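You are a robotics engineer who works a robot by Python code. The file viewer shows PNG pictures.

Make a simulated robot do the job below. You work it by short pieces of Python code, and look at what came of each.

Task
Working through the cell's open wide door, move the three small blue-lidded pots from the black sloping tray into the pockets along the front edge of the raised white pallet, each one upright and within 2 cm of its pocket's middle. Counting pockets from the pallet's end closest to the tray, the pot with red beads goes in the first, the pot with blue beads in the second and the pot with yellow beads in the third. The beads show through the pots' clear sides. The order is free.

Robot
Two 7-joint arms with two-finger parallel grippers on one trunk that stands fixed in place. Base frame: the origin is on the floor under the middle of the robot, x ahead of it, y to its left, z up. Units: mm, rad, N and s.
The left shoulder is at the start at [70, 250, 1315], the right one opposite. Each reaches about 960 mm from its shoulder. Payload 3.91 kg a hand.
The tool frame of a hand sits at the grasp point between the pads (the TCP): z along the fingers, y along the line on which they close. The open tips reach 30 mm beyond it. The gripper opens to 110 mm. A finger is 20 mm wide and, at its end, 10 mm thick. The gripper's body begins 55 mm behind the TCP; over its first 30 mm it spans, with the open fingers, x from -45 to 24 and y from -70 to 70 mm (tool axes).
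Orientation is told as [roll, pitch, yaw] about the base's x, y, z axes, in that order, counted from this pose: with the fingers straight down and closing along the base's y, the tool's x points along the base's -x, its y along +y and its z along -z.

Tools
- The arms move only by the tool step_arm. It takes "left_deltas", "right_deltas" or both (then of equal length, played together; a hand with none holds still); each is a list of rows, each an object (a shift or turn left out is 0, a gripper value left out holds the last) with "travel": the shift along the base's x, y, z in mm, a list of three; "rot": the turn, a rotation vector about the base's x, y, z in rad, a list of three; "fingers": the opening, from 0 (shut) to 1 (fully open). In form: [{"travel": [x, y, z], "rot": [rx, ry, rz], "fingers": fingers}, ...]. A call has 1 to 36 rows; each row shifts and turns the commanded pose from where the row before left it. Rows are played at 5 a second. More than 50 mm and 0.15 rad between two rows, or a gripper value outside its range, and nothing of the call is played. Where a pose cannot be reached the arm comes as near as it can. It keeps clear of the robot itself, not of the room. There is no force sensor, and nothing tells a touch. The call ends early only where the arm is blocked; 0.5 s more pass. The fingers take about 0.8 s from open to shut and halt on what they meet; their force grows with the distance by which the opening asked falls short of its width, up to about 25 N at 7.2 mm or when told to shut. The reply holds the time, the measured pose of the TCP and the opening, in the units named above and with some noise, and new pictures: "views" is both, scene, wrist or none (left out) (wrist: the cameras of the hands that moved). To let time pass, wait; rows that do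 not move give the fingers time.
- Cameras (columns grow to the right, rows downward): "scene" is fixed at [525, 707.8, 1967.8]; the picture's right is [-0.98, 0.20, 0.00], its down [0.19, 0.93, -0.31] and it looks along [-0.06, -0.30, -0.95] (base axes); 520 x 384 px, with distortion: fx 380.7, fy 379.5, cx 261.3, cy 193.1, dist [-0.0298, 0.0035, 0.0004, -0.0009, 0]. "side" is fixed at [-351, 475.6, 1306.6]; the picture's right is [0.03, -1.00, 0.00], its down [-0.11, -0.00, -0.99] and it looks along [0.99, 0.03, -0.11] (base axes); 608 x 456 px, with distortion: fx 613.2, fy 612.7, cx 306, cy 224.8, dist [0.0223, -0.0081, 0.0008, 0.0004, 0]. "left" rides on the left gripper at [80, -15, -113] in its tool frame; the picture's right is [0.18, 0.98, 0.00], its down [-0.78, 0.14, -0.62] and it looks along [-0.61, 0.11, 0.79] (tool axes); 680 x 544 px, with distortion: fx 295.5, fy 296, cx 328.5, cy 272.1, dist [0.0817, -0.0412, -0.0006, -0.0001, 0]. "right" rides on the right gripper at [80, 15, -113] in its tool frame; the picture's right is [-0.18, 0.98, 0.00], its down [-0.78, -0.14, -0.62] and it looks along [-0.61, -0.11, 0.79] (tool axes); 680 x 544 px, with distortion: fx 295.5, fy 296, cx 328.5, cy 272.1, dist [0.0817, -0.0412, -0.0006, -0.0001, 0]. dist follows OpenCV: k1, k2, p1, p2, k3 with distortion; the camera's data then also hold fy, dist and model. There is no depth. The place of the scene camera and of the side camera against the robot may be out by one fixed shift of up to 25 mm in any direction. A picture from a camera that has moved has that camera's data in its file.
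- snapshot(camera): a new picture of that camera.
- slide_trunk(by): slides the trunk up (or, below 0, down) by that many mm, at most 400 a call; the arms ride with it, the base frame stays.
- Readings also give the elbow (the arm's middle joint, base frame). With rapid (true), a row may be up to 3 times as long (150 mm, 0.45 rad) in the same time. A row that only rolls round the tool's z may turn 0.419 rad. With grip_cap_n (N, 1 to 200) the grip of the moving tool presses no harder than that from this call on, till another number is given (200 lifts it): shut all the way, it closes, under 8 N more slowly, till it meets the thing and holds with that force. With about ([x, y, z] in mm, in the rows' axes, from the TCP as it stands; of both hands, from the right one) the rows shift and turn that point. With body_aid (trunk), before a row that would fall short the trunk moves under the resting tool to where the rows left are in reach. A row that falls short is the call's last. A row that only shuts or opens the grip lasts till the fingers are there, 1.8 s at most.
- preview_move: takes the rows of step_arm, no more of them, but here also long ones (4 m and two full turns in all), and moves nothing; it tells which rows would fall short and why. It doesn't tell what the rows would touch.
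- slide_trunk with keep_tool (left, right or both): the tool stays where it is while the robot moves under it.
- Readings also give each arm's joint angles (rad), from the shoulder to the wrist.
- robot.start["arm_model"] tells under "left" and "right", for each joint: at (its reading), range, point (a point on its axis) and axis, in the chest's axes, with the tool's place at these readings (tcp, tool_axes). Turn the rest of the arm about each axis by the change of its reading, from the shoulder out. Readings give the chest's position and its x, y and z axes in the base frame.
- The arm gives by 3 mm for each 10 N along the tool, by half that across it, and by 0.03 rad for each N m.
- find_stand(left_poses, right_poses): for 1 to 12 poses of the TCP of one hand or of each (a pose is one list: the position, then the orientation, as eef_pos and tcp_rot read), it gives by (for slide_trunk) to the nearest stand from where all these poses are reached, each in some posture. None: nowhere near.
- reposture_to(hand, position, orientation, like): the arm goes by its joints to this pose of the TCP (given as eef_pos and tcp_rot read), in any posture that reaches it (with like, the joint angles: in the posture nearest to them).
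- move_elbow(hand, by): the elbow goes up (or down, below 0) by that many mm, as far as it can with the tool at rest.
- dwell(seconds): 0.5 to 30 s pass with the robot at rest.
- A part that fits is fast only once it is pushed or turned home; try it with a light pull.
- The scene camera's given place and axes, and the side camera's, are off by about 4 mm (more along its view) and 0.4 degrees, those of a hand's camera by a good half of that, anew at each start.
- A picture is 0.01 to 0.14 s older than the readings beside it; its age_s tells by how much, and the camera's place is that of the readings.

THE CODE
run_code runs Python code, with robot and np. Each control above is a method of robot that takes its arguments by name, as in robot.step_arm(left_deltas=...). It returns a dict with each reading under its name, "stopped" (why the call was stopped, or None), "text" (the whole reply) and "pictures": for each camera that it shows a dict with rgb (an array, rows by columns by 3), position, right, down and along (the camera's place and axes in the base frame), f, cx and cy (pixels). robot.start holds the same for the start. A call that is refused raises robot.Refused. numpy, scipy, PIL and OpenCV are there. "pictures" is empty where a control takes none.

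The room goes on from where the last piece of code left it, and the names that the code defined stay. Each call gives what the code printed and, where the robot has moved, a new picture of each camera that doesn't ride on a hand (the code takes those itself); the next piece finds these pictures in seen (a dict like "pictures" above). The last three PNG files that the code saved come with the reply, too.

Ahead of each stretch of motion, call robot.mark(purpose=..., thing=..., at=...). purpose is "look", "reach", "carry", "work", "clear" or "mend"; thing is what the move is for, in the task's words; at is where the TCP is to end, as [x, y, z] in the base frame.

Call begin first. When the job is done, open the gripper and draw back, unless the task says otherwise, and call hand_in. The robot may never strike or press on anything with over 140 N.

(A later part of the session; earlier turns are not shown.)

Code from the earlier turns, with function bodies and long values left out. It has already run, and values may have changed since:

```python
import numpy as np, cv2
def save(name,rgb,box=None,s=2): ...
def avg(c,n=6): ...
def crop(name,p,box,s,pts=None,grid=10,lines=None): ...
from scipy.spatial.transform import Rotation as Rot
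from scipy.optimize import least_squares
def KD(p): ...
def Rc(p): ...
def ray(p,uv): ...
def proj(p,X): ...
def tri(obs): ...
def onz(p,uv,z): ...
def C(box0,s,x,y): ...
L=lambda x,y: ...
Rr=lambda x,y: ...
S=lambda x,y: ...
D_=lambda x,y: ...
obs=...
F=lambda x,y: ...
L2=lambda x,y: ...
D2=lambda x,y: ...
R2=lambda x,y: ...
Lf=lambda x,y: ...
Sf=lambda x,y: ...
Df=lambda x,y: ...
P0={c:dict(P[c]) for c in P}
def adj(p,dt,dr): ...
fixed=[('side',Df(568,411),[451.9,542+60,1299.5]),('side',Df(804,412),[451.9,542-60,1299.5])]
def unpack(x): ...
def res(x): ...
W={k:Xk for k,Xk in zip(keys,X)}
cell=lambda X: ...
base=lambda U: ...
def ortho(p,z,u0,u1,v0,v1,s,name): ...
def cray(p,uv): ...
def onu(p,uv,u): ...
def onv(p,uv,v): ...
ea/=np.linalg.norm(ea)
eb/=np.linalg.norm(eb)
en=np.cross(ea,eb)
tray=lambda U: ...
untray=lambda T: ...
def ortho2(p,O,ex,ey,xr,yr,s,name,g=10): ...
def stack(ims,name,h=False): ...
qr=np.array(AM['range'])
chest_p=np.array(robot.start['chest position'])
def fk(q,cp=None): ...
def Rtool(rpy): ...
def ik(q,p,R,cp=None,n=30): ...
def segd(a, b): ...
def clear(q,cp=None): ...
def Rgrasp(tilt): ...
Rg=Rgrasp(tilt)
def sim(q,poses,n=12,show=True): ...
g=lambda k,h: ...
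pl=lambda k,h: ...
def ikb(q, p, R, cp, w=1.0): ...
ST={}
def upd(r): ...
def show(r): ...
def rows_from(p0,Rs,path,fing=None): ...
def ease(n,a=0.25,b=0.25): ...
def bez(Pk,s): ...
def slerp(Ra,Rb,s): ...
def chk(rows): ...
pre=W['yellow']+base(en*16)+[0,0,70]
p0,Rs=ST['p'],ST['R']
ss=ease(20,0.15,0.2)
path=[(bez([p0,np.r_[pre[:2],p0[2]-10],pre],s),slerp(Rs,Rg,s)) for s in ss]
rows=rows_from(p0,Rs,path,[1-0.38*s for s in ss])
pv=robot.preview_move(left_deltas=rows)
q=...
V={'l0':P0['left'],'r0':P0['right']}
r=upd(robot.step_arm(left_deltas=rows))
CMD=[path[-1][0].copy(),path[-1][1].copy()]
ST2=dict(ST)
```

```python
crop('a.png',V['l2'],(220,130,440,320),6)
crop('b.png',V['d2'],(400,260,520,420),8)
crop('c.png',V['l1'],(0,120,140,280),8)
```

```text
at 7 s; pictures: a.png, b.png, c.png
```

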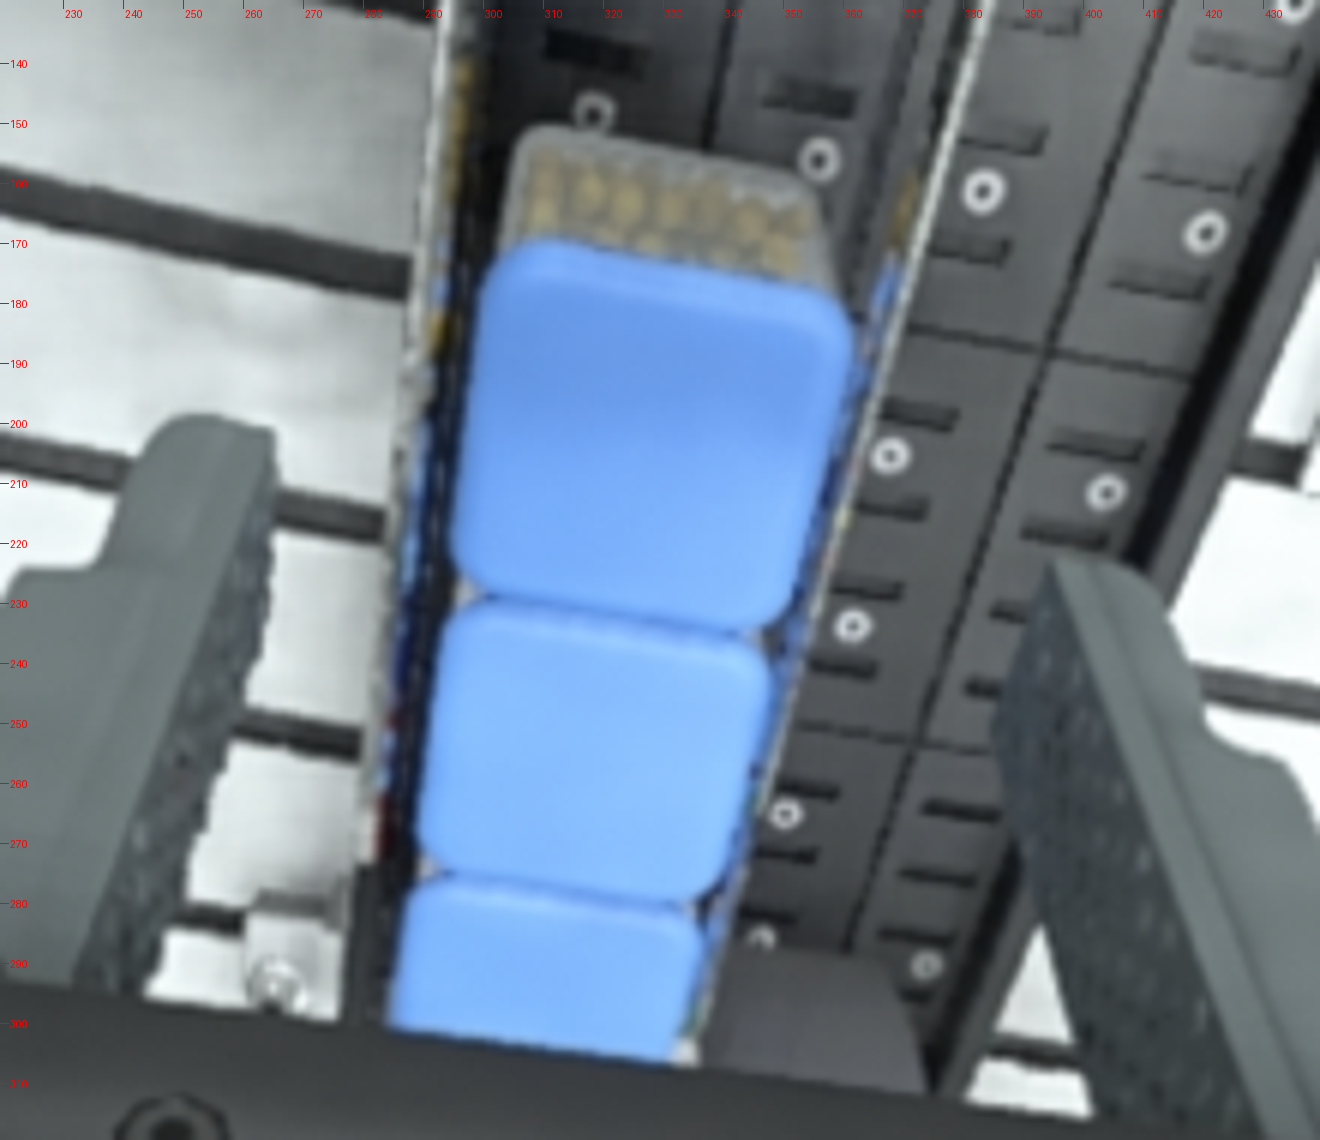

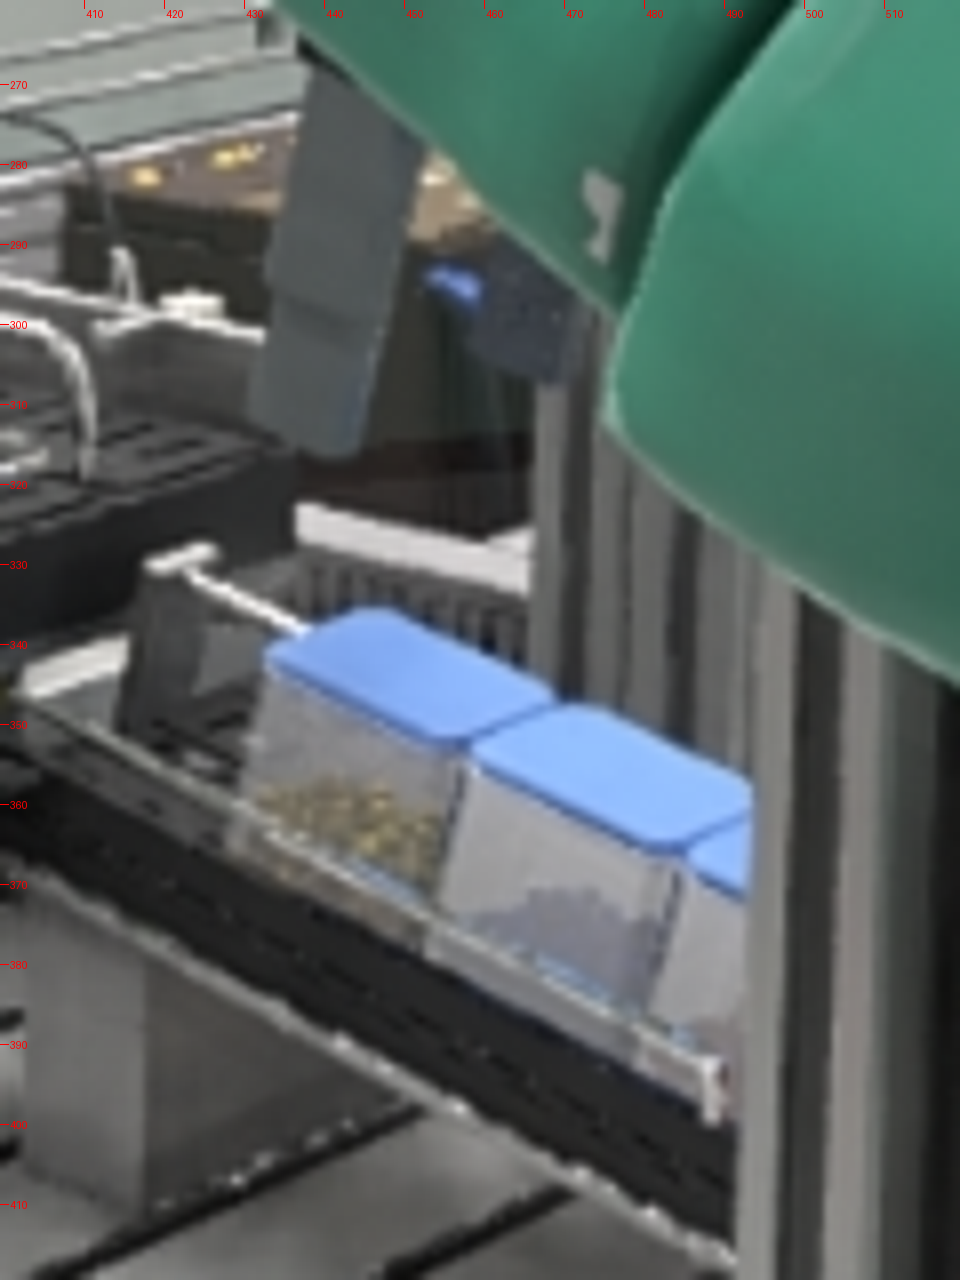

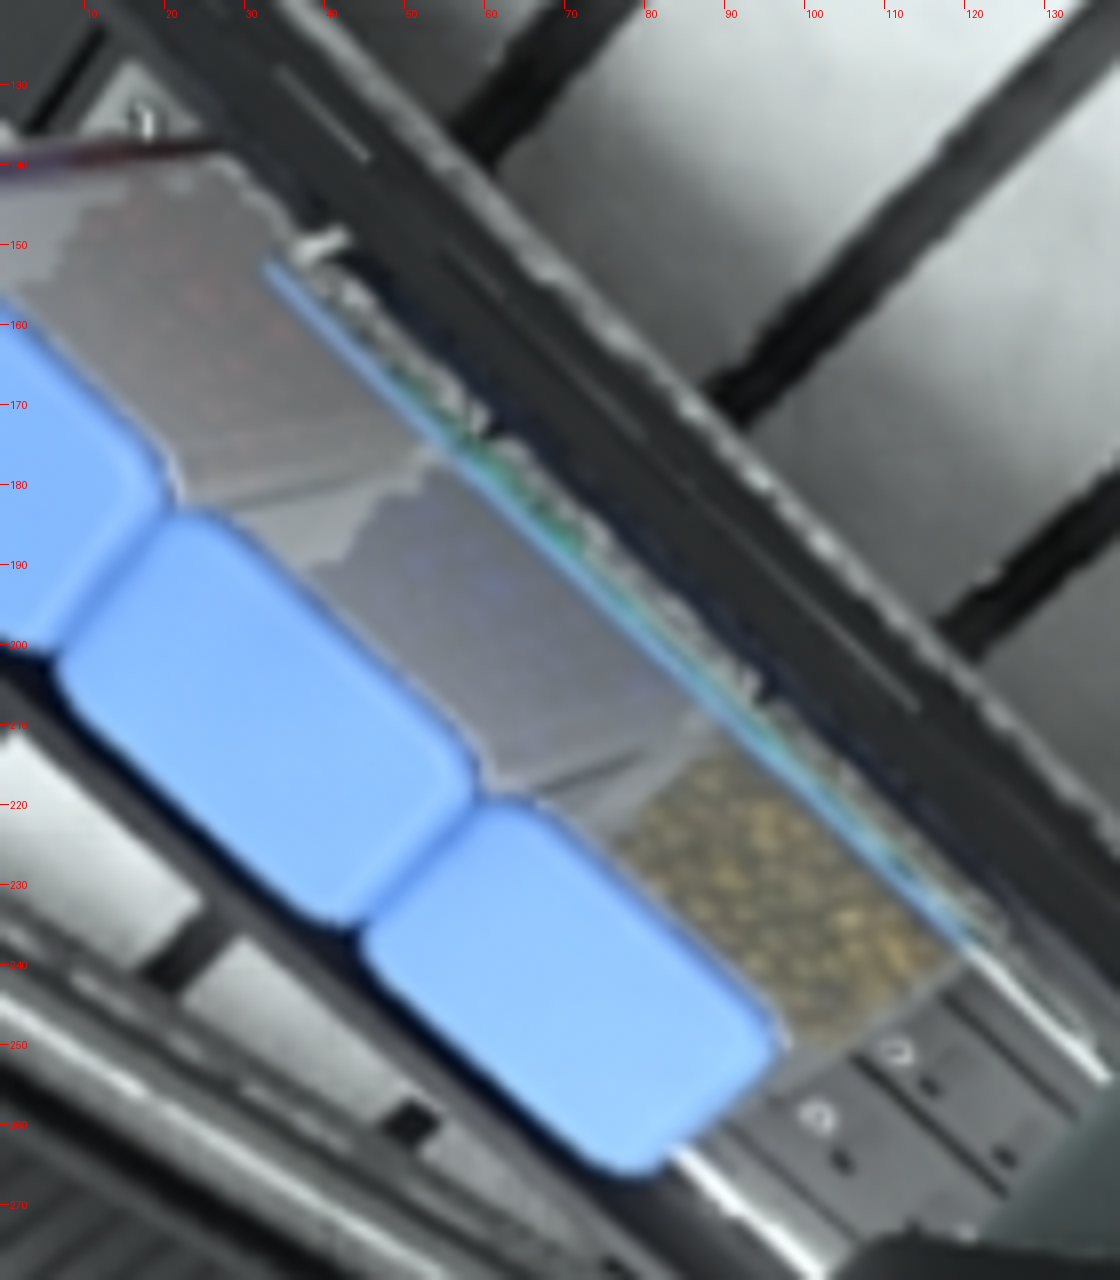

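```python
A2=lambda x,y:C((220,130),6,x,y); A1=lambda x,y:C((0,120),8,x,y)
OB={k:{{'left':'l0','right':'r0'}.get(c,c):uv for c,uv in o.items()} for k,o in obs.items()}
V['scene']=P0['scene']; V['side']=P0['side']
OB['tri'].update({'l1':Lf(241,109),'l2':Lf(361,484)})
OB['screw'].update({'l1':Lf(39,162),'l2':A2(274,985)})
OB['lab1'].update({'l1':Lf(689,455)})
OB['sA']={'l1':A1(897,1051),'l2':A2(592,113),'l0':L(838,990),'r0':Rr(951,770)}
OB['sB']={'l1':A1(817,1116),'l2':A2(819,160),'l0':L(786,1030),'r0':Rr(853,857)}
OB['legs1']={'l0':L2(189,490),'l1':Lf(790,474)}
OB['legs2']={'l0':L2(834,96),'l1':Lf(1168,269)}
OB['bolt']={'l0':Lf(636,25),'l1':Lf(630,14)}
def ctr(p,cs):
    # centre of a planar quad from its four corners (diagonals), in undistorted rays
    d=[ray(p,c)[1] for c in cs]; x=np.cross(np.cross(d[0],d[2]),np.cross(d[1],d[3])); x*=np.sign(x@d[0])
    return tuple(proj(p,p['position']+100*x/np.linalg.norm(x))[0])
OB['yellow']['l2']=ctr(V['l2'],[A2(487,245),A2(862,305),A2(790,640),A2(448,588)])
OB['blue']['l2']=ctr(V['l2'],[A2(448,600),A2(778,650),A2(716,908),A2(412,867)])
OB['yellow']['l1']=A1(562,990); OB['blue']['l1']=A1(262,727)
def adjc(p,v,w=np.zeros(6)):
    R=Rc(p); return adj(p,R@v[:3]+w[:3],(R@v[3:]+w[3:])/1000)
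def BA(OB,V,fixed,init=None):
    keys=list(OB); views=sorted({v for o in OB.values() for v in o}|{f[0] for f in fixed}); hv=[v for v in views if v[0] in 'lr']
    n0=27+6*len(hv)
    def un(x):
        Qn={'scene':adj(V['scene'],x[:3]+x[3:6],x[6:9]/1000),'side':adj(V['side'],x[:3]+x[9:12],x[12:15]/1000)}
        for i,v in enumerate(hv): Qn[v]=adjc(V[v],x[15:21] if v[0]=='l' else x[21:27],x[27+6*i:33+6*i])
        return Qn,x[n0:].reshape(-1,3)
    sig=np.r_[[14]*3,[3.5]*3,[5]*3,[3.5]*3,[5]*3,[2]*3,[4]*3,[2]*3,[4]*3,np.tile([.5,.5,.5,1.2,1.2,1.2],len(hv))]
    by={v:[(keys.index(k),o[v]) for k,o in OB.items() if v in o] for v in views}
    pk=[i for i,k in enumerate(keys) if k[0]=='p']
    def rs(x):
        Qn,X=un(x); r=[x[:n0]/sig]
        for v,l in by.items():
            if l: r.append((proj(Qn[v],X[[i for i,_ in l]])-np.array([u for _,u in l])).ravel()/0.5)
        for c,uv,Xk in fixed: r.append((proj(Qn[c],Xk)[0]-uv)/0.7)
        r.append(X[pk,2]-X[pk,2].mean())
        return np.concatenate(r)
    X0=np.array([tri([(V[c],OB[k][c]) for c in OB[k]])[0] for k in keys])
    s=least_squares(rs,np.r_[np.zeros(n0),X0.ravel()],loss='soft_l1',max_nfev=60)
    Qn,X=un(s.x); Wn=dict(zip(keys,X)); print('cost',s.cost,'shift',s.x[:3],'left he',s.x[15:21])
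    for k in keys: print(k,cell(Wn[k]),{c:np.round(proj(Qn[c],Wn[k])[0]-uv,1).tolist() for c,uv in OB[k].items()})
    for c,uv,Xk in fixed: print(c,proj(Qn[c],Xk)[0]-uv)
    return Qn,Wn,s.x
QQ,WW,xx=BA(OB,V,fixed)
def fingerlines(st,w=None):
    w=st['w'] if w is None else w; Ls=[]
    for sg in (1,-1):
        for z in (30,15):
            Ls.append([st['p']+st['R']@np.array([x,sg*(w/2+y),z]) for x,y in [(-10,0),(10,0),(10,10),(-10,10),(-10,0)]])
    return Ls
crop('a.png',V['l2'],(220,130,440,320),6,lines=[proj(QQ['l2'],l) for l in fingerlines(ST2)])
crop('b.png',V['d2'],(400,260,520,420),8,lines=[proj(QQ['side'],l) for l in fingerlines(ST2)])
stack([ortho2(QQ[c],cell(WW['blue']),-ea,-eb,(-140,110),(-45,45),5,None) for c in ['l2','l1','r0']],'c.png')
```

```text
cost 55.64163861935434 shift [14.8  0.8  1.7] left he [-0.6  1.4 -3.1 -5.1  3.2  0.2]
red [ 534.7 -234.8  997.7] {'l0': [-0.0, 0.1], 'r0': [-0.0, -0.0], 'scene': [0.3, 0.0]}
blue [ 579.5 -233.9 1008.6] {'l0': [-0.5, 0.3], 'r0': [0.1, 0.3], 'scene': [-0.1, 0.1], 'side': [-0.1, 0.0], 'l2': [-0.0, -0.1], 'l1': [0.1, -0.9]}
yellow [ 624.2 -232.  1018. ] {'l0': [-0.8, 0.6], 'r0': [0.2, 0.3], 'scene': [0.0, -0.1], 'side': [-0.3, 0.2], 'l2': [-0.0, 0.1], 'l1': [0.2, -0.4]}
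hole [ 472.7 -269.6  924.9] {'l0': [-0.1, -0.1], 'r0': [0.0, 0.1], 'scene': [-0.1, 0.3]}
screw [ 478.5 -190.   917. ] {'l0': [0.2, -0.5], 'r0': [0.3, 0.4], 'scene': [0.3, -0.6], 'l1': [0.4, 0.1], 'l2': [0.3, 2.2]}
p11 [ 903.9   36.5 1098.4] {'scene': [-0.0, 0.0], 'l0': [0.0, -0.0], 'side': [0.0, 0.0]}
p21 [ 903.9   92.6 1098.3] {'scene': [-0.1, -0.1], 'side': [-0.1, 0.0]}
p31 [ 903.8  149.1 1098.5] {'scene': [-0.1, -0.1], 'side': [-0.1, 0.1]}
p41 [ 903.4  205.8 1098.5] {'scene': [0.0, -0.1], 'l0': [0.0, 0.1], 'side': [-0.0, 0.1]}
p51 [ 903.5  262.3 1098.5] {'scene': [0.1, -0.1], 'l0': [0.0, 0.1], 'side': [0.0, 0.1]}
p12 [ 958.9   36.4 1098.3] {'scene': [-0.1, -0.0], 'l0': [0.1, -0.1], 'side': [0.0, -0.0]}
p42 [ 957.8  206.  1098.2] {'scene': [0.1, -0.2], 'l0': [0.1, 0.2], 'side': [-0.1, 0.1]}
p13 [1013.1   36.6 1098.2] {'scene': [-0.0, -0.1], 'side': [-0.0, -0.0]}
pc [ 873.4    3.7 1097.8] {'scene': [-0.6, 0.1], 'l0': [0.1, -0.7], 'side': [0.1, -0.7]}
tri [523.8 -86.1 900.5] {'scene': [0.1, -0.1], 'l0': [-0.3, -0.1], 'r0': [0.3, -0.2], 'l1': [-0.1, 0.0], 'l2': [0.3, -0.9]}
lab2 [ 724.1 -158.1 1054.1] {'scene': [-0.5, 0.6], 'r0': [0.2, -0.2], 'side': [0.7, -0.0]}
lab1 [802.1  20.5 971.8] {'scene': [0.8, 0.7], 'l0': [-0.1, 0.9], 'side': [0.3, -0.0], 'l1': [0.1, -0.3]}
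sA [ 659.1 -218.5 1010.3] {'l1': [-0.4, 3.7], 'l2': [-0.2, -0.1], 'l0': [2.8, -0.5], 'r0': [-0.7, -0.1]}
sB [ 659.3 -246.3 1003.7] {'l1': [-0.5, 3.0], 'l2': [-0.2, -0.1], 'l0': [2.2, 0.1], 'r0': [-1.8, -3.6]}
legs1 [888.2  59.7 916.1] {'l0': [0.1, -0.0], 'l1': [-0.1, 0.0]}
legs2 [888.5 308.5 915.5] {'l0': [-0.0, 0.0], 'l1': [0.0, -0.0]}
bolt [606.6 110.5 823. ] {'l0': [-0.2, 0.1], 'l1': [0.1, -0.1]}
side [ 0.1 -0.2]
side [-1.  -0.1]
at 7 s; pictures: a.png, b.png, c.png
```

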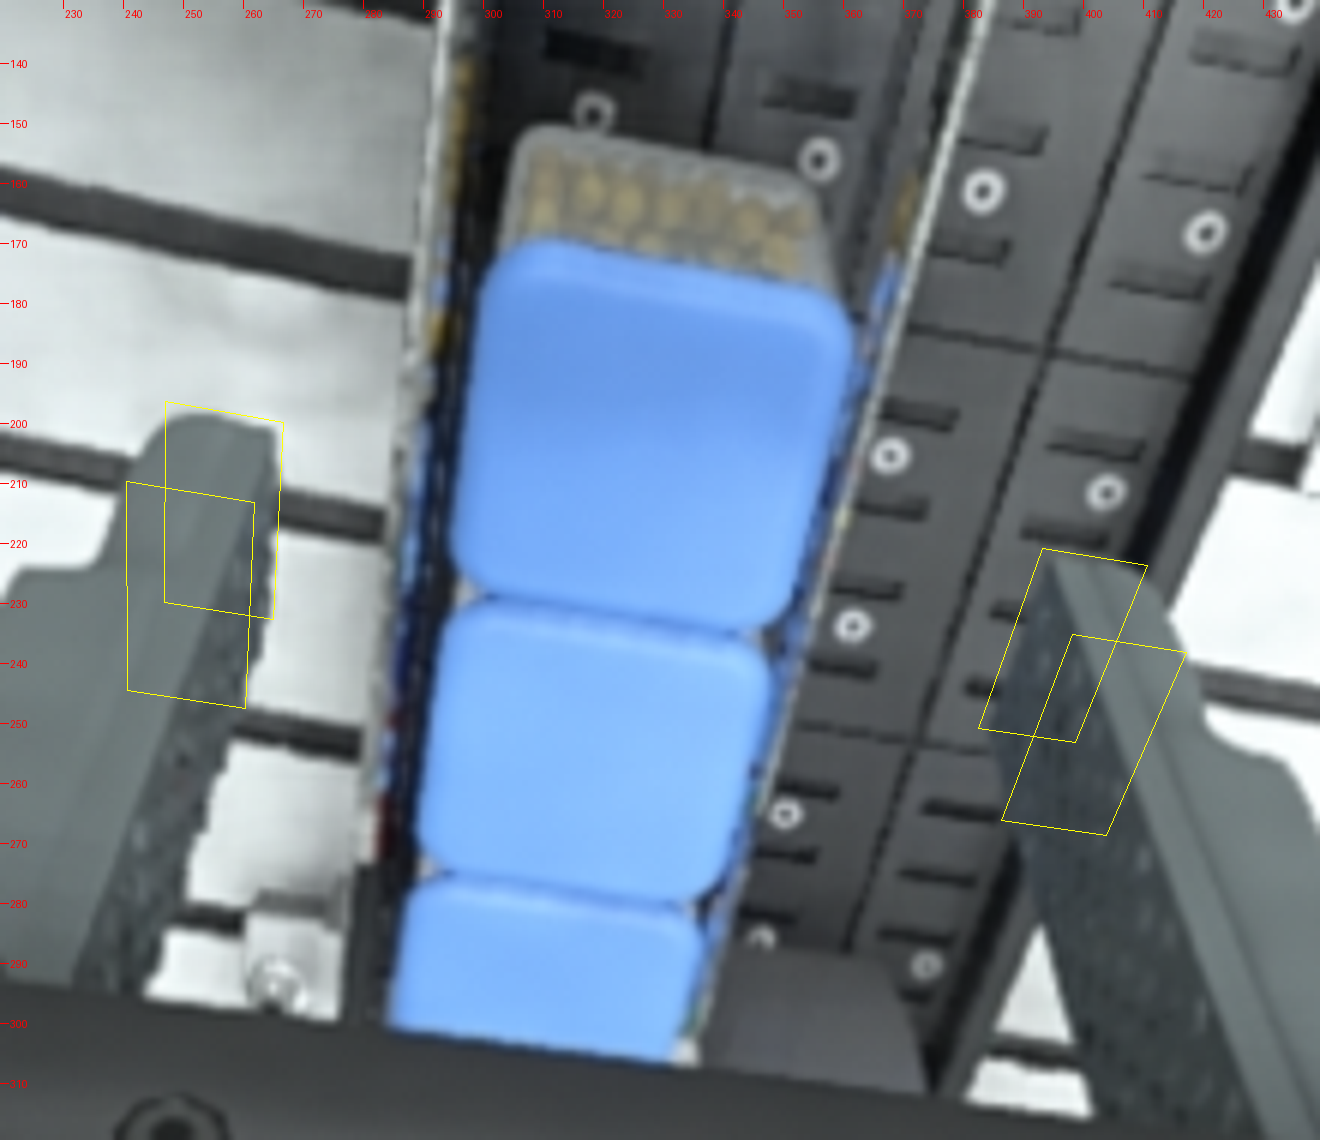

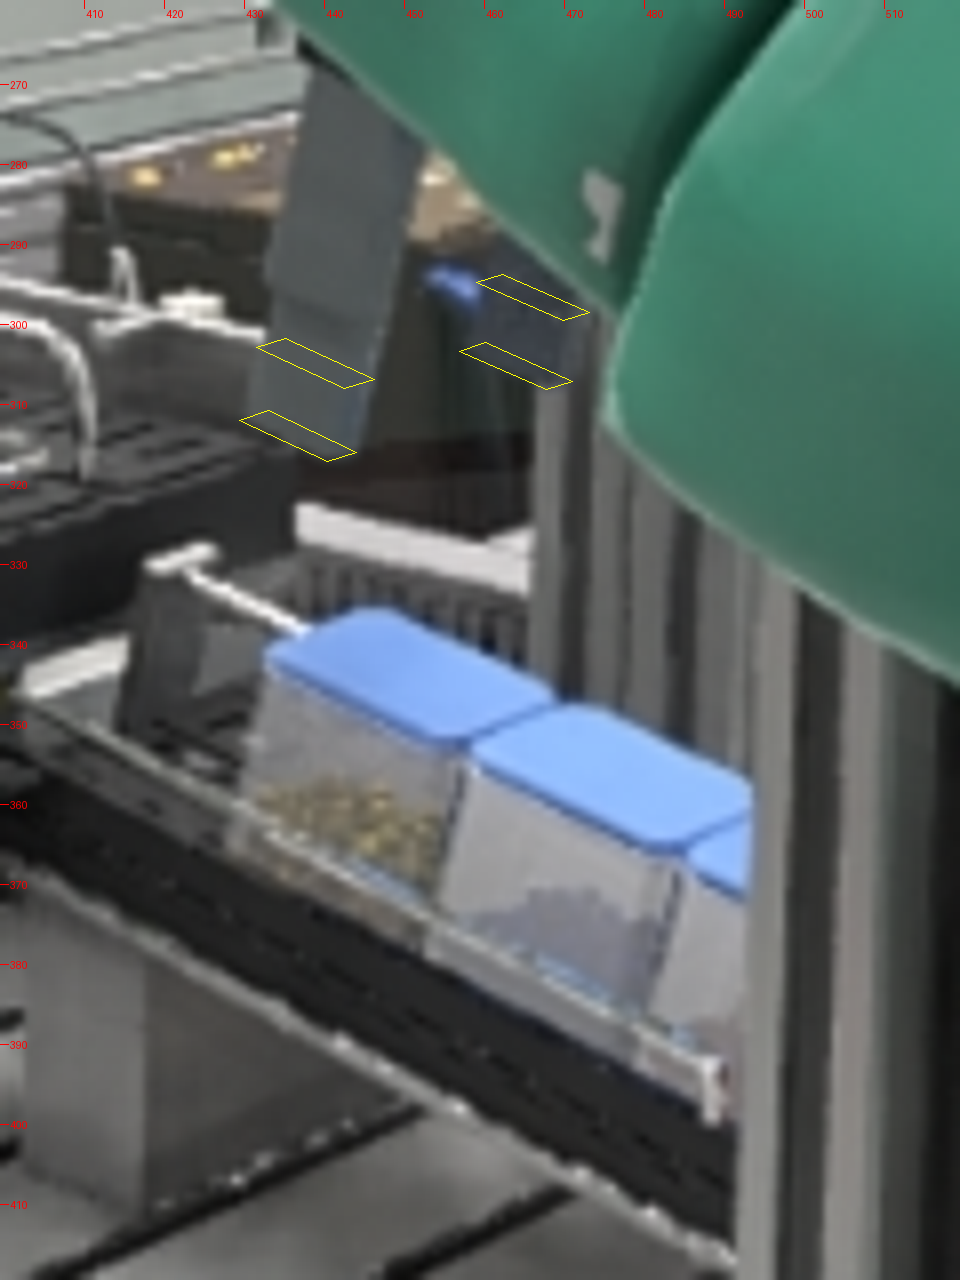

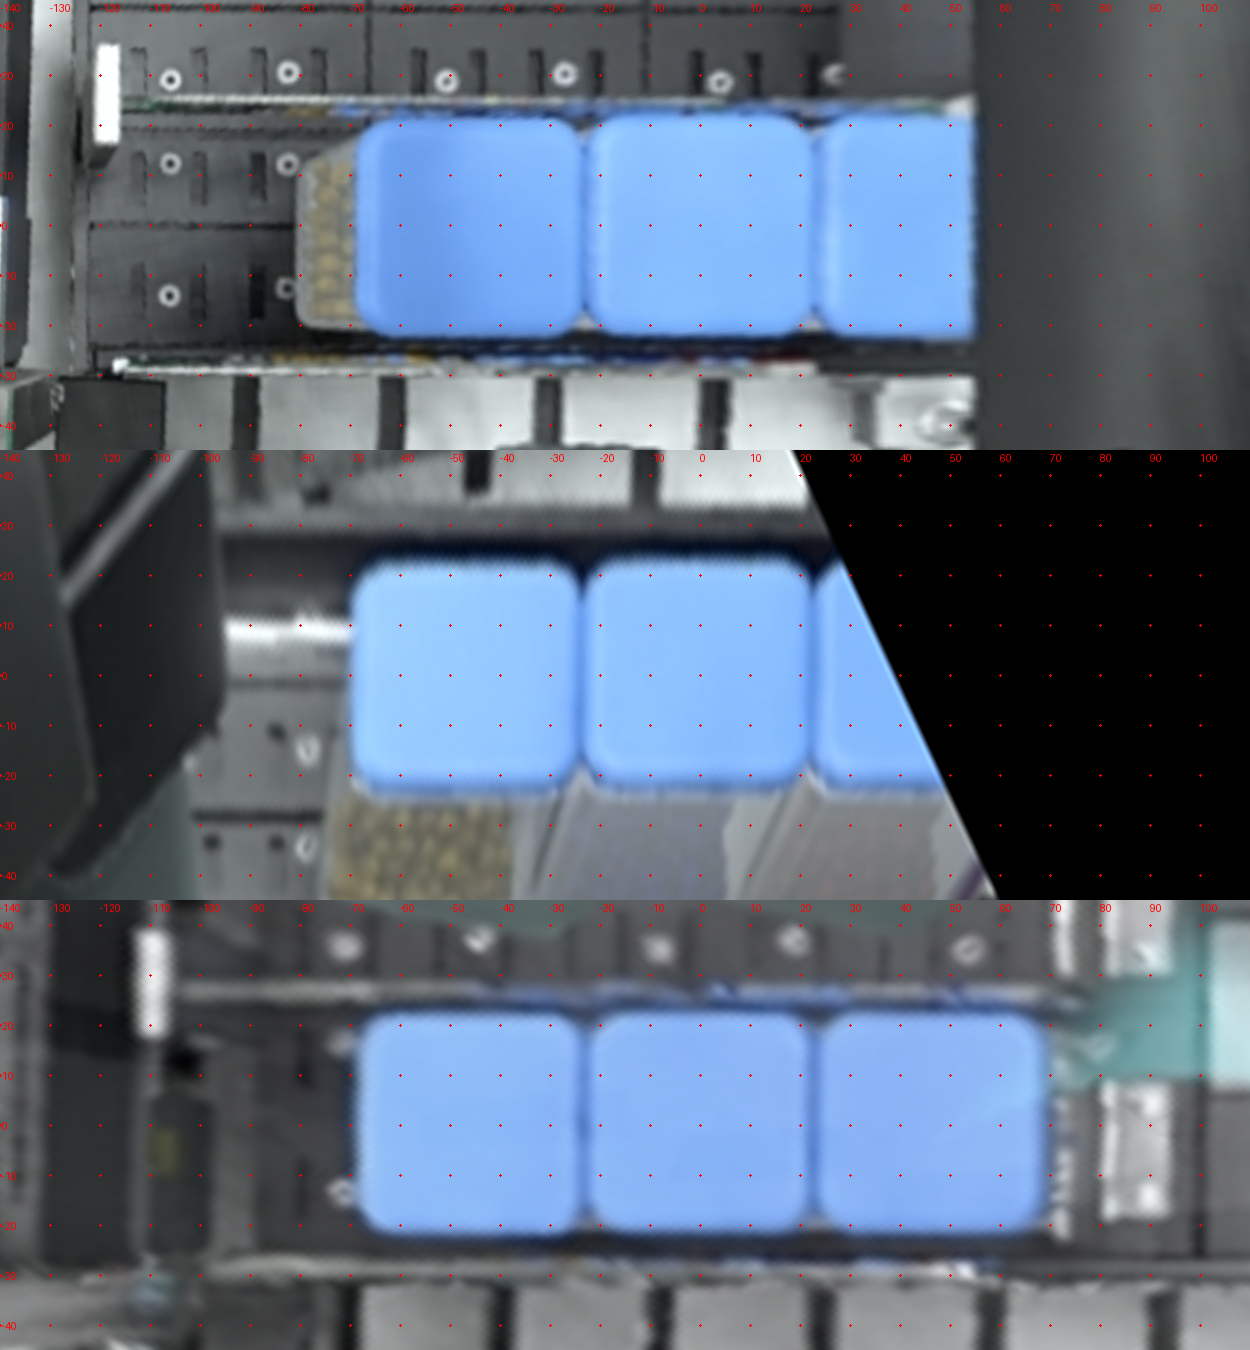

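```python
OB['sA'].pop('r0'); OB['sB'].pop('r0')
OB['sC']={'l2':Lf(645,212),'r0':Rr(951,770),'scene':S(450,763)}
OB['sD']={'l2':Lf(732,231),'r0':Rr(853,857),'scene':S(360,711)}
QQ,WW,xx=BA(OB,V,fixed)
OT=cell(WW['blue'])
ea=cell(WW['yellow']-WW['red']); ea/=np.linalg.norm(ea); eb=np.cross([0,0,1],ea); eb/=np.linalg.norm(eb); en=np.cross(ea,eb); RT=np.array([ea,eb,en]).T
print(np.degrees(np.arcsin(ea[2])),np.degrees(np.arctan2(ea[1],ea[0])))
for k in ['yellow','red','sA','sB','sC','sD']: print(k,tray(cell(WW[k])))
stack([ortho2(QQ[c],OT,-ea,-eb,(-140,110),(-45,45),5,None) for c in ['l2','l1','r0']],'c.png')
crop('a.png',V['l2'],(220,130,440,320),6,lines=[proj(QQ['l2'],l) for l in fingerlines(ST2)])
```

```text
cost 42.09700705824041 shift [15.3  1.   1.2] left he [-0.2  1.7 -2.6 -3.9  2.3  0.5]
red [ 534.8 -234.4  998. ] {'l0': [-0.1, 0.2], 'r0': [-0.1, -0.1], 'scene': [0.2, 0.1]}
blue [ 579.7 -233.8 1008.8] {'l0': [-0.5, 0.5], 'r0': [-0.1, 0.4], 'scene': [-0.2, 0.1], 'side': [-0.1, 0.1], 'l2': [-0.3, -0.3], 'l1': [-0.1, -0.7]}
yellow [ 624.3 -232.  1018.3] {'l0': [-0.9, 0.7], 'r0': [-0.2, 0.3], 'scene': [-0.1, -0.1], 'side': [-0.2, 0.3], 'l2': [-0.3, -0.2], 'l1': [-0.1, -0.2]}
hole [ 472.7 -269.3  925.2] {'l0': [-0.1, 0.0], 'r0': [0.0, -0.1], 'scene': [-0.2, 0.3]}
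screw [ 478.6 -189.9  917. ] {'l0': [0.3, -0.4], 'r0': [0.2, 0.3], 'scene': [0.3, -0.5], 'l1': [0.3, 0.1], 'l2': [0.2, 2.3]}
p11 [ 903.6   36.4 1098.6] {'scene': [-0.0, 0.0], 'l0': [0.0, -0.0], 'side': [0.0, 0.0]}
p21 [ 903.6   92.5 1098.5] {'scene': [-0.1, -0.1], 'side': [-0.1, 0.0]}
p31 [ 903.6  148.8 1098.7] {'scene': [-0.1, -0.1], 'side': [-0.1, 0.1]}
p41 [ 903.2  205.4 1098.7] {'scene': [-0.0, -0.1], 'l0': [0.0, 0.0], 'side': [-0.0, 0.1]}
p51 [ 903.4  261.8 1098.6] {'scene': [0.0, -0.0], 'l0': [0.0, 0.1], 'side': [0.0, 0.1]}
p12 [ 958.5   36.3 1098.5] {'scene': [-0.1, -0.0], 'l0': [0.1, -0.0], 'side': [0.0, -0.0]}
p42 [ 957.6  205.6 1098.3] {'scene': [0.1, -0.2], 'l0': [0.1, 0.2], 'side': [-0.0, 0.1]}
p13 [1012.7   36.4 1098.4] {'scene': [-0.0, -0.0], 'side': [-0.0, -0.0]}
pc [ 873.2    3.7 1098. ] {'scene': [-0.6, 0.1], 'l0': [0.1, -0.7], 'side': [0.0, -0.7]}
tri [523.8 -86.  900.4] {'scene': [0.1, -0.0], 'l0': [-0.3, -0.0], 'r0': [0.1, -0.1], 'l1': [-0.1, -0.0], 'l2': [0.1, -0.8]}
lab2 [ 724.2 -157.4 1054.6] {'scene': [-0.4, 0.8], 'r0': [0.1, -0.2], 'side': [0.5, -0.1]}
lab1 [801.9  20.7 972.3] {'scene': [0.9, 0.7], 'l0': [-0.1, 0.9], 'side': [0.3, -0.0], 'l1': [0.0, -0.3]}
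sA [ 658.6 -219.  1007.6] {'l1': [-0.0, 2.3], 'l2': [0.1, 0.2], 'l0': [3.0, -1.2]}
sB [ 658.7 -247.2 1000.1] {'l1': [0.0, 1.4], 'l2': [0.1, 0.3], 'l0': [2.4, -0.7]}
legs1 [888.   59.7 916.4] {'l0': [0.1, -0.0], 'l1': [-0.1, 0.0]}
legs2 [888.5 308.2 915.5] {'l0': [-0.0, 0.0], 'l1': [0.0, -0.0]}
bolt [606.2 110.5 814.2] {'l0': [-0.2, 0.1], 'l1': [0.1, -0.1]}
sC [ 685.4 -216.9  981.7] {'l2': [0.1, -0.0], 'r0': [0.1, -0.2], 'scene': [-0.0, -0.1]}
sD [ 686.3 -249.4  983.2] {'l2': [0.0, -0.1], 'r0': [-0.0, -0.1], 'scene': [0.2, -0.4]}
side [ 0.1 -0.3]
side [-1.  -0.1]
12.742723878367613 1.5925807083464836
yellow [45.6  0.6 -0.6]
red [-46.2   0.6  -0.6]
sA [ 77.   12.6 -18.6]
sB [ 74.7 -15.6 -25.8]
sC [ 97.6  13.9 -49.8]
sD [ 97.8 -18.6 -48.3]
at 7 s; pictures: c.png, a.png
```

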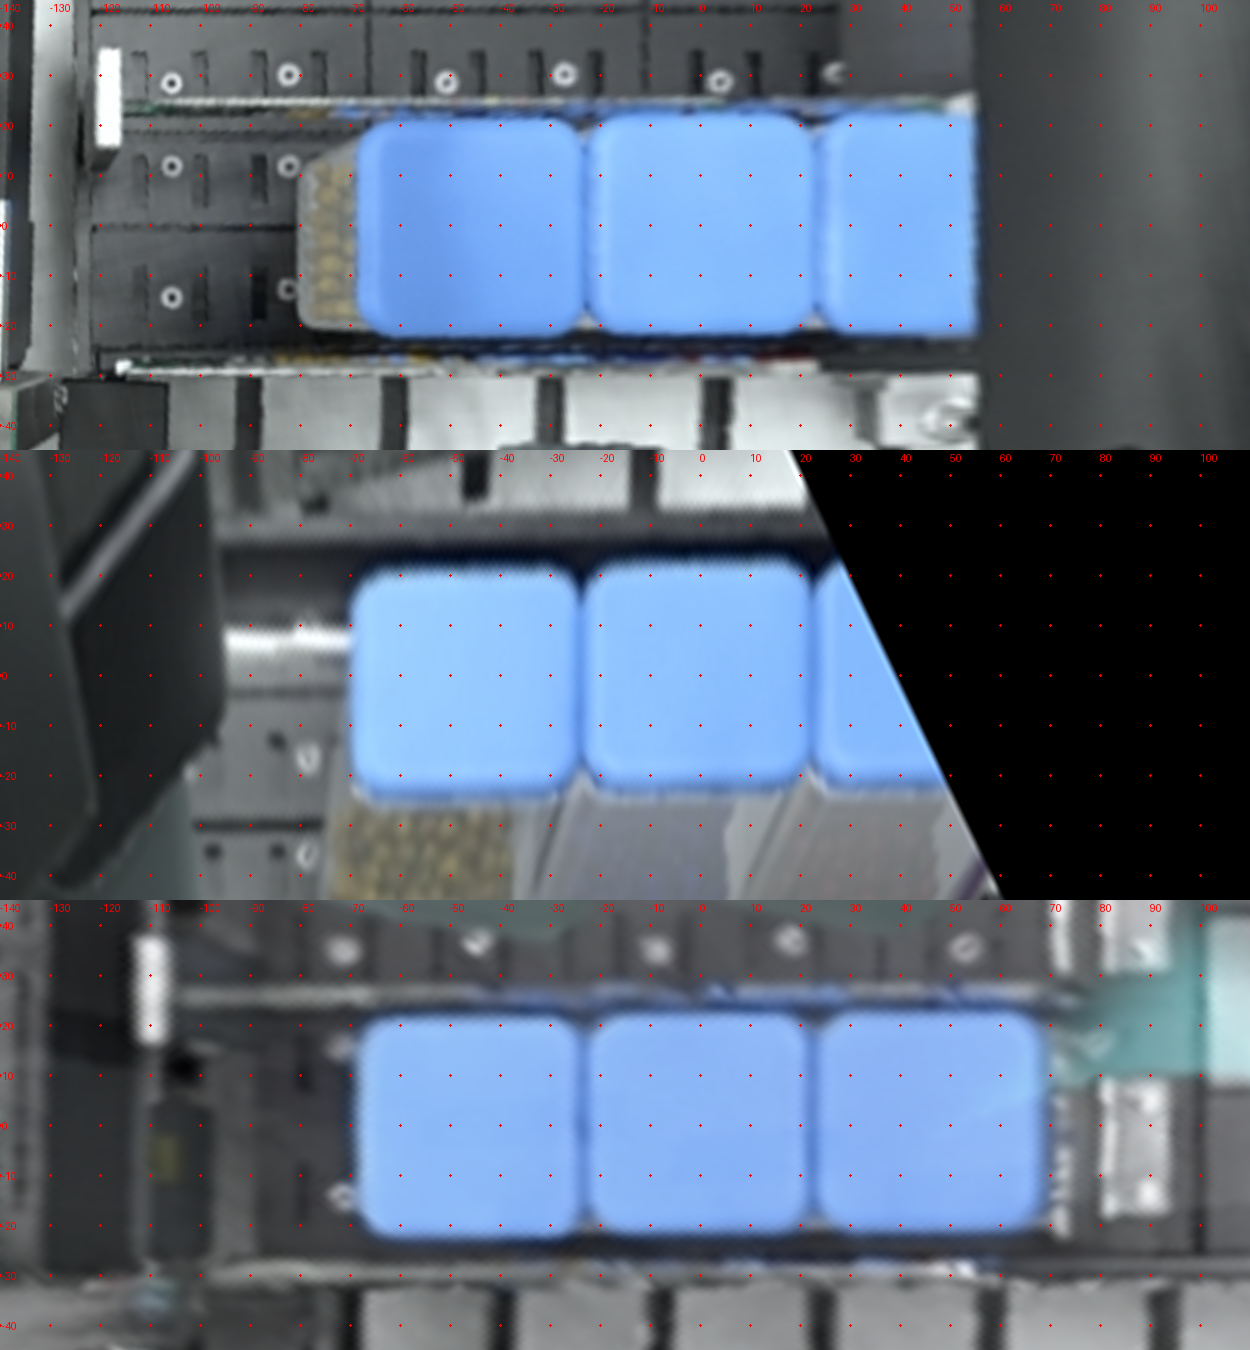

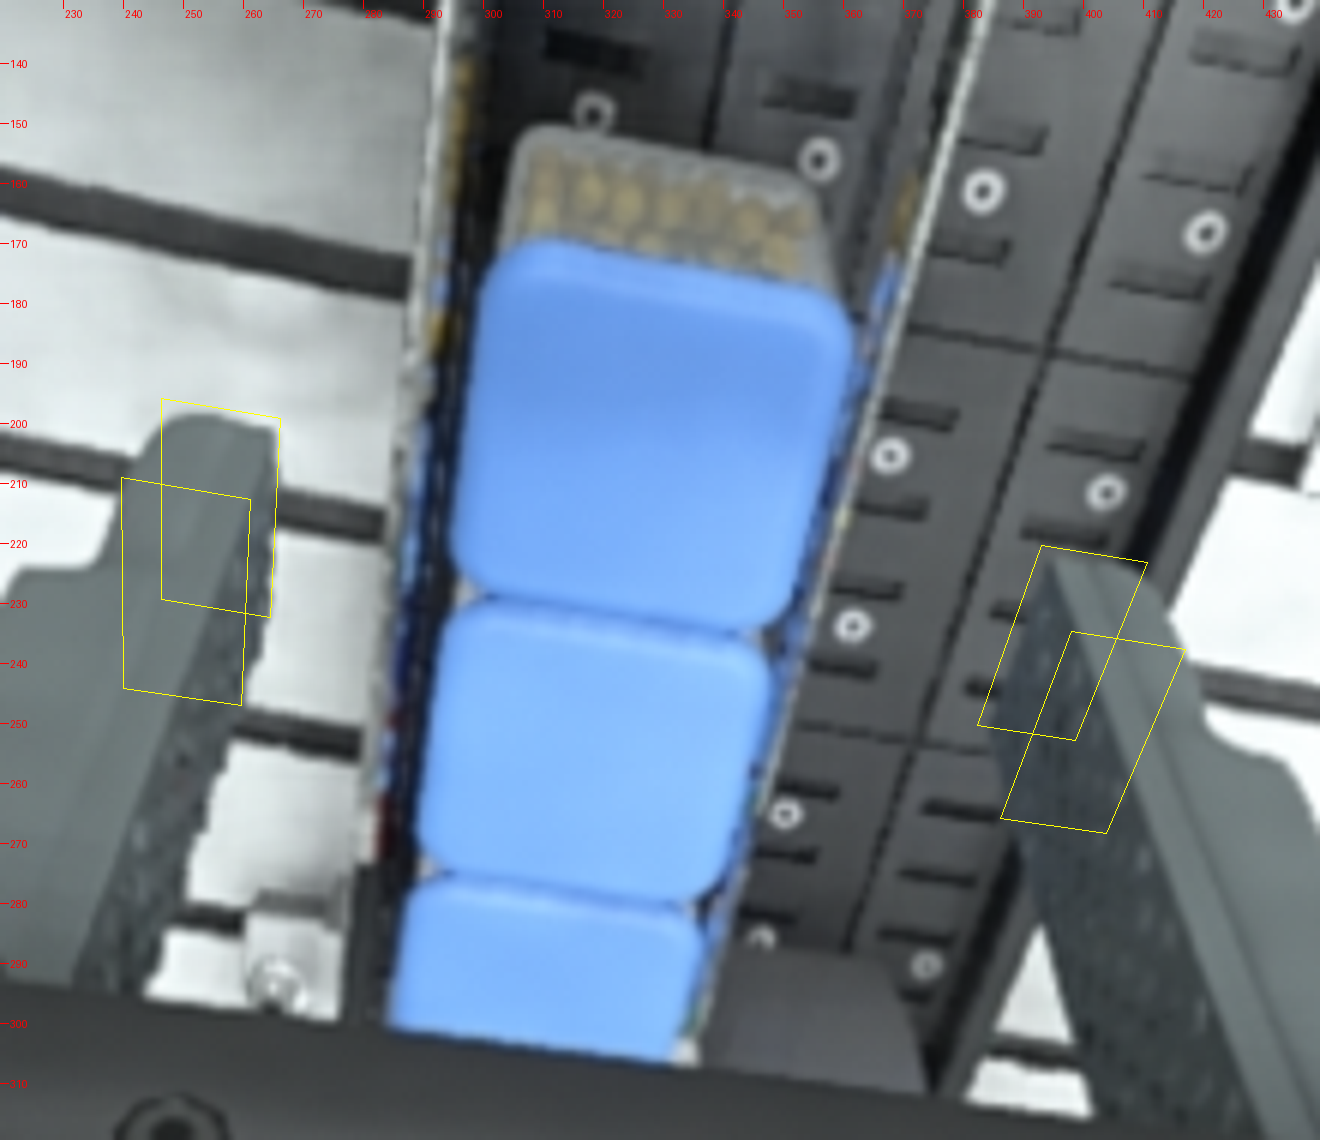

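```python
tilt=np.radians(12.3); yawt=np.radians(1.7)
ea=np.array([np.cos(tilt)*np.cos(yawt),np.cos(tilt)*np.sin(yawt),np.sin(tilt)]); eb=np.cross([0,0,1],ea); eb/=np.linalg.norm(eb); en=np.cross(ea,eb); RT=np.array([ea,eb,en]).T
Rg=Rgrasp(tilt)
LID={k:cell(WW[k]) for k in ['yellow','blue','red']}
HG=17.0
tgt=base(LID['yellow']+en*HG)
robot.mark(purpose='reach',thing='pot with yellow beads',at=tgt.tolist())
p0,Rs=ST['p'],ST['R']
path=[(bez([p0,tgt+base(en)*25,tgt],s),slerp(Rs,Rg,min(1,s*1.5))) for s in ease(6,0.2,0.5)]
rows=rows_from(p0,Rs,path); print(chk(rows))
r=upd(robot.step_arm(left_deltas=rows)); show(r)
print('err tray axes',cell(ST['p']-tgt)@RT,Rot.from_matrix(ST['R']@Rg.T).as_rotvec()*1000)
V['l3']=avg('left',3); V['d3']=avg('side',3); ST3=dict(ST)
crop('a.png',V['l3'],(180,130,480,330),4.5)
crop('b.png',V['d3'],(400,280,520,420),8,lines=[proj(QQ['side'],l) for l in fingerlines(ST3)])
```

```text
(6, np.float64(18.6), np.float64(0.003))
stopped None t 8.9 cell [ 621.5 -231.7 1038.2] rot [-0.005, 0.209, -2.33] w 68.8 q [-0.927, 2.45, 0.82, 1.819, 1.773, -1.22, -1.391] elbow [ 583.7  115.4 1353.7] chest [4.1, 1.6, 1174.1] {'elbow': array([ 583.,  115., 1354.]), 'wrist': array([ 577., -232., 1224.]), 'up': 136, 'fore': 148}
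err tray axes [1.5 0.4 3.1] [-0.8  7.5 -0. ]
at 9 s; pictures: scene, side, a.png, b.png
```

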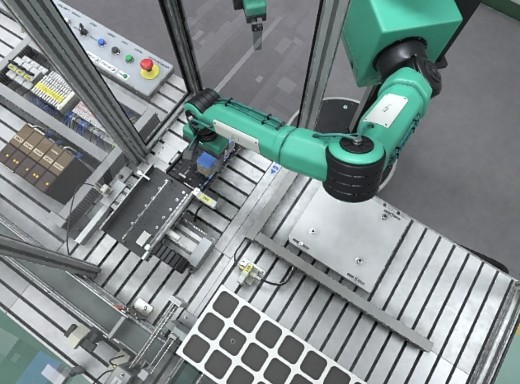

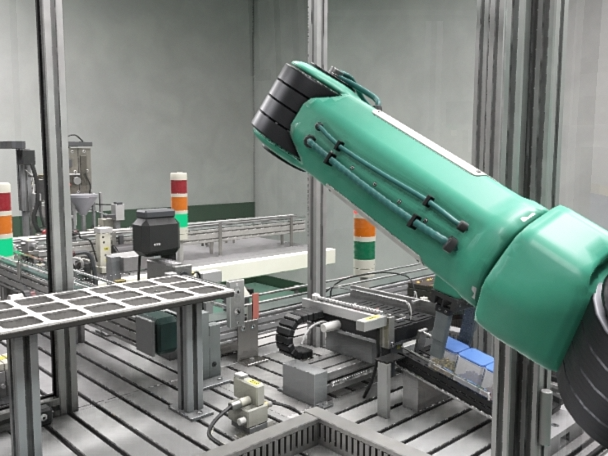

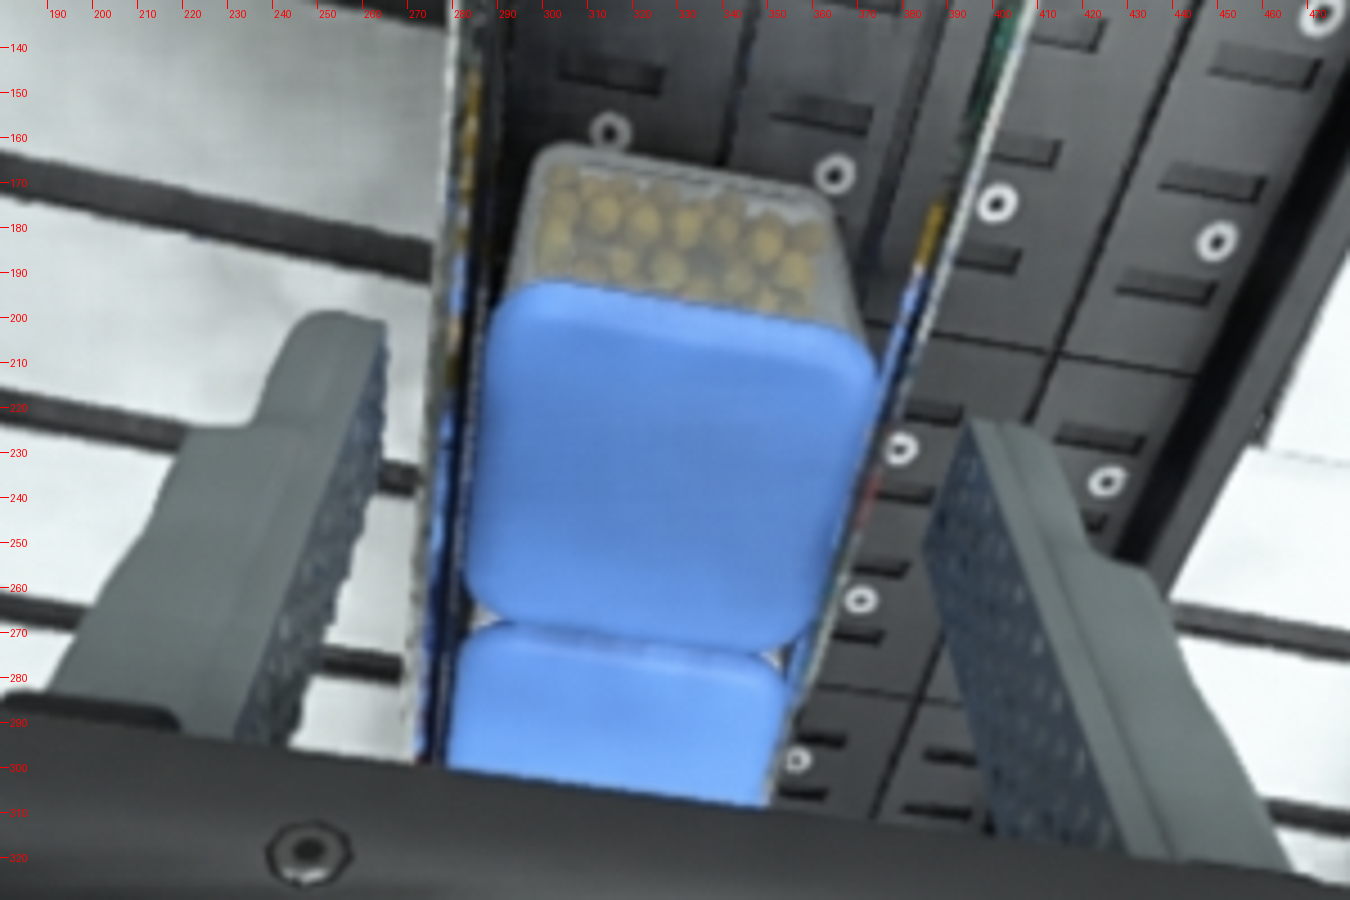

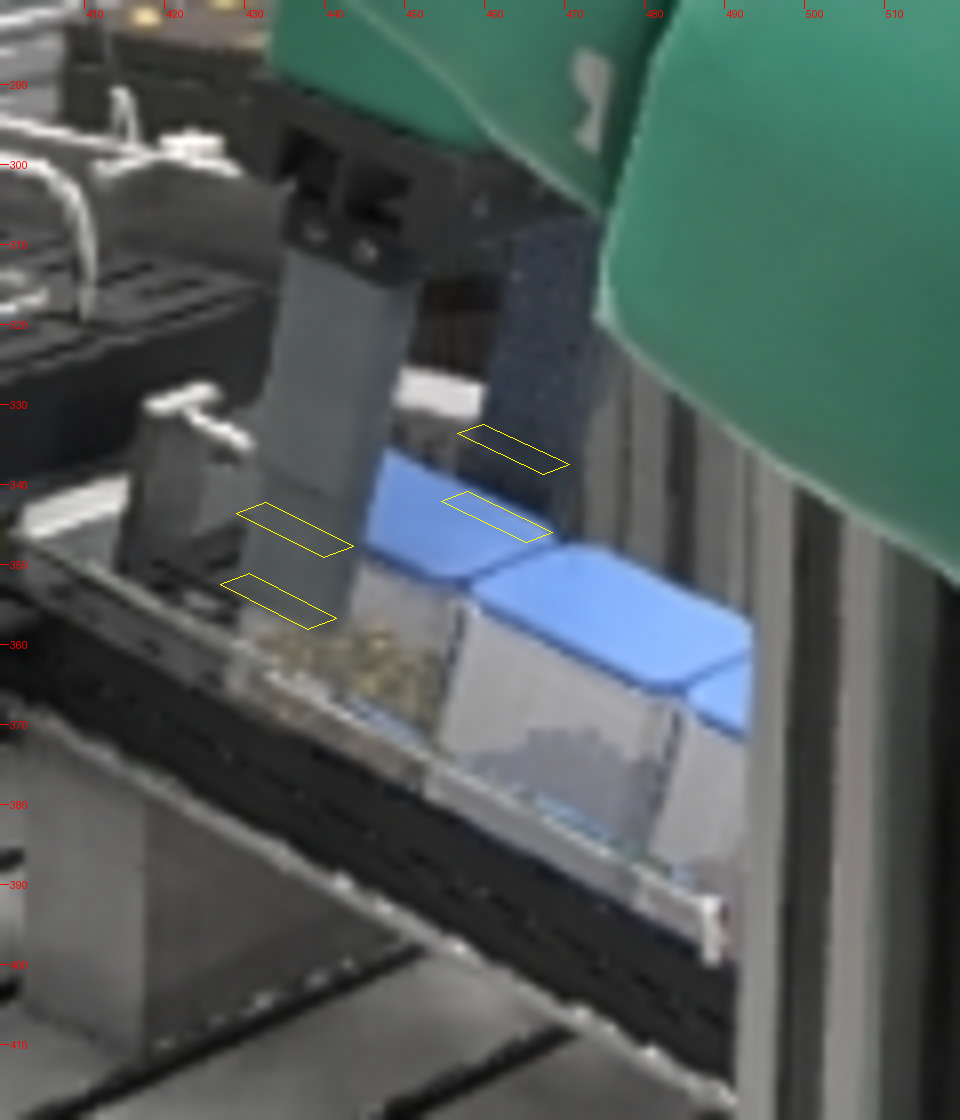

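```python
d=base(-3.5*en-1.0*ea)
r=upd(robot.step_arm(left_deltas=[{'travel':d.tolist(),'fingers':0.52},{'fingers':0.34}])); show(r)
print('tcp-lid tray axes',(cell(ST['p'])-LID['yellow'])@RT,Rot.from_matrix(ST['R']@Rg.T).as_rotvec()*1000)
V['l4']=avg('left',3); V['d4']=avg('side',3); ST4=dict(ST)
crop('a.png',V['l4'],(180,130,480,330),4.5)
crop('b.png',V['d4'],(400,280,520,420),8,lines=[proj(QQ['side'],l) for l in fingerlines(ST4)])
```

```text
stopped None t 9.7 cell [ 620.5 -232.6 1033.4] rot [0.001, 0.208, -2.329] w 43.0 q [-0.932, 2.45, 0.819, 1.819, 1.768, -1.213, -1.389] elbow [ 584.9  114.7 1353.1] chest [3.8, 1.4, 1174.2] {'elbow': array([ 584.,  115., 1353.]), 'wrist': array([ 577., -232., 1222.]), 'up': 136, 'fore': 148}
tcp-lid tray axes [-0.5 -0.6 15.6] [-5.5  3.9 -0.3]
at 10 s; pictures: scene, side, a.png, b.png
```

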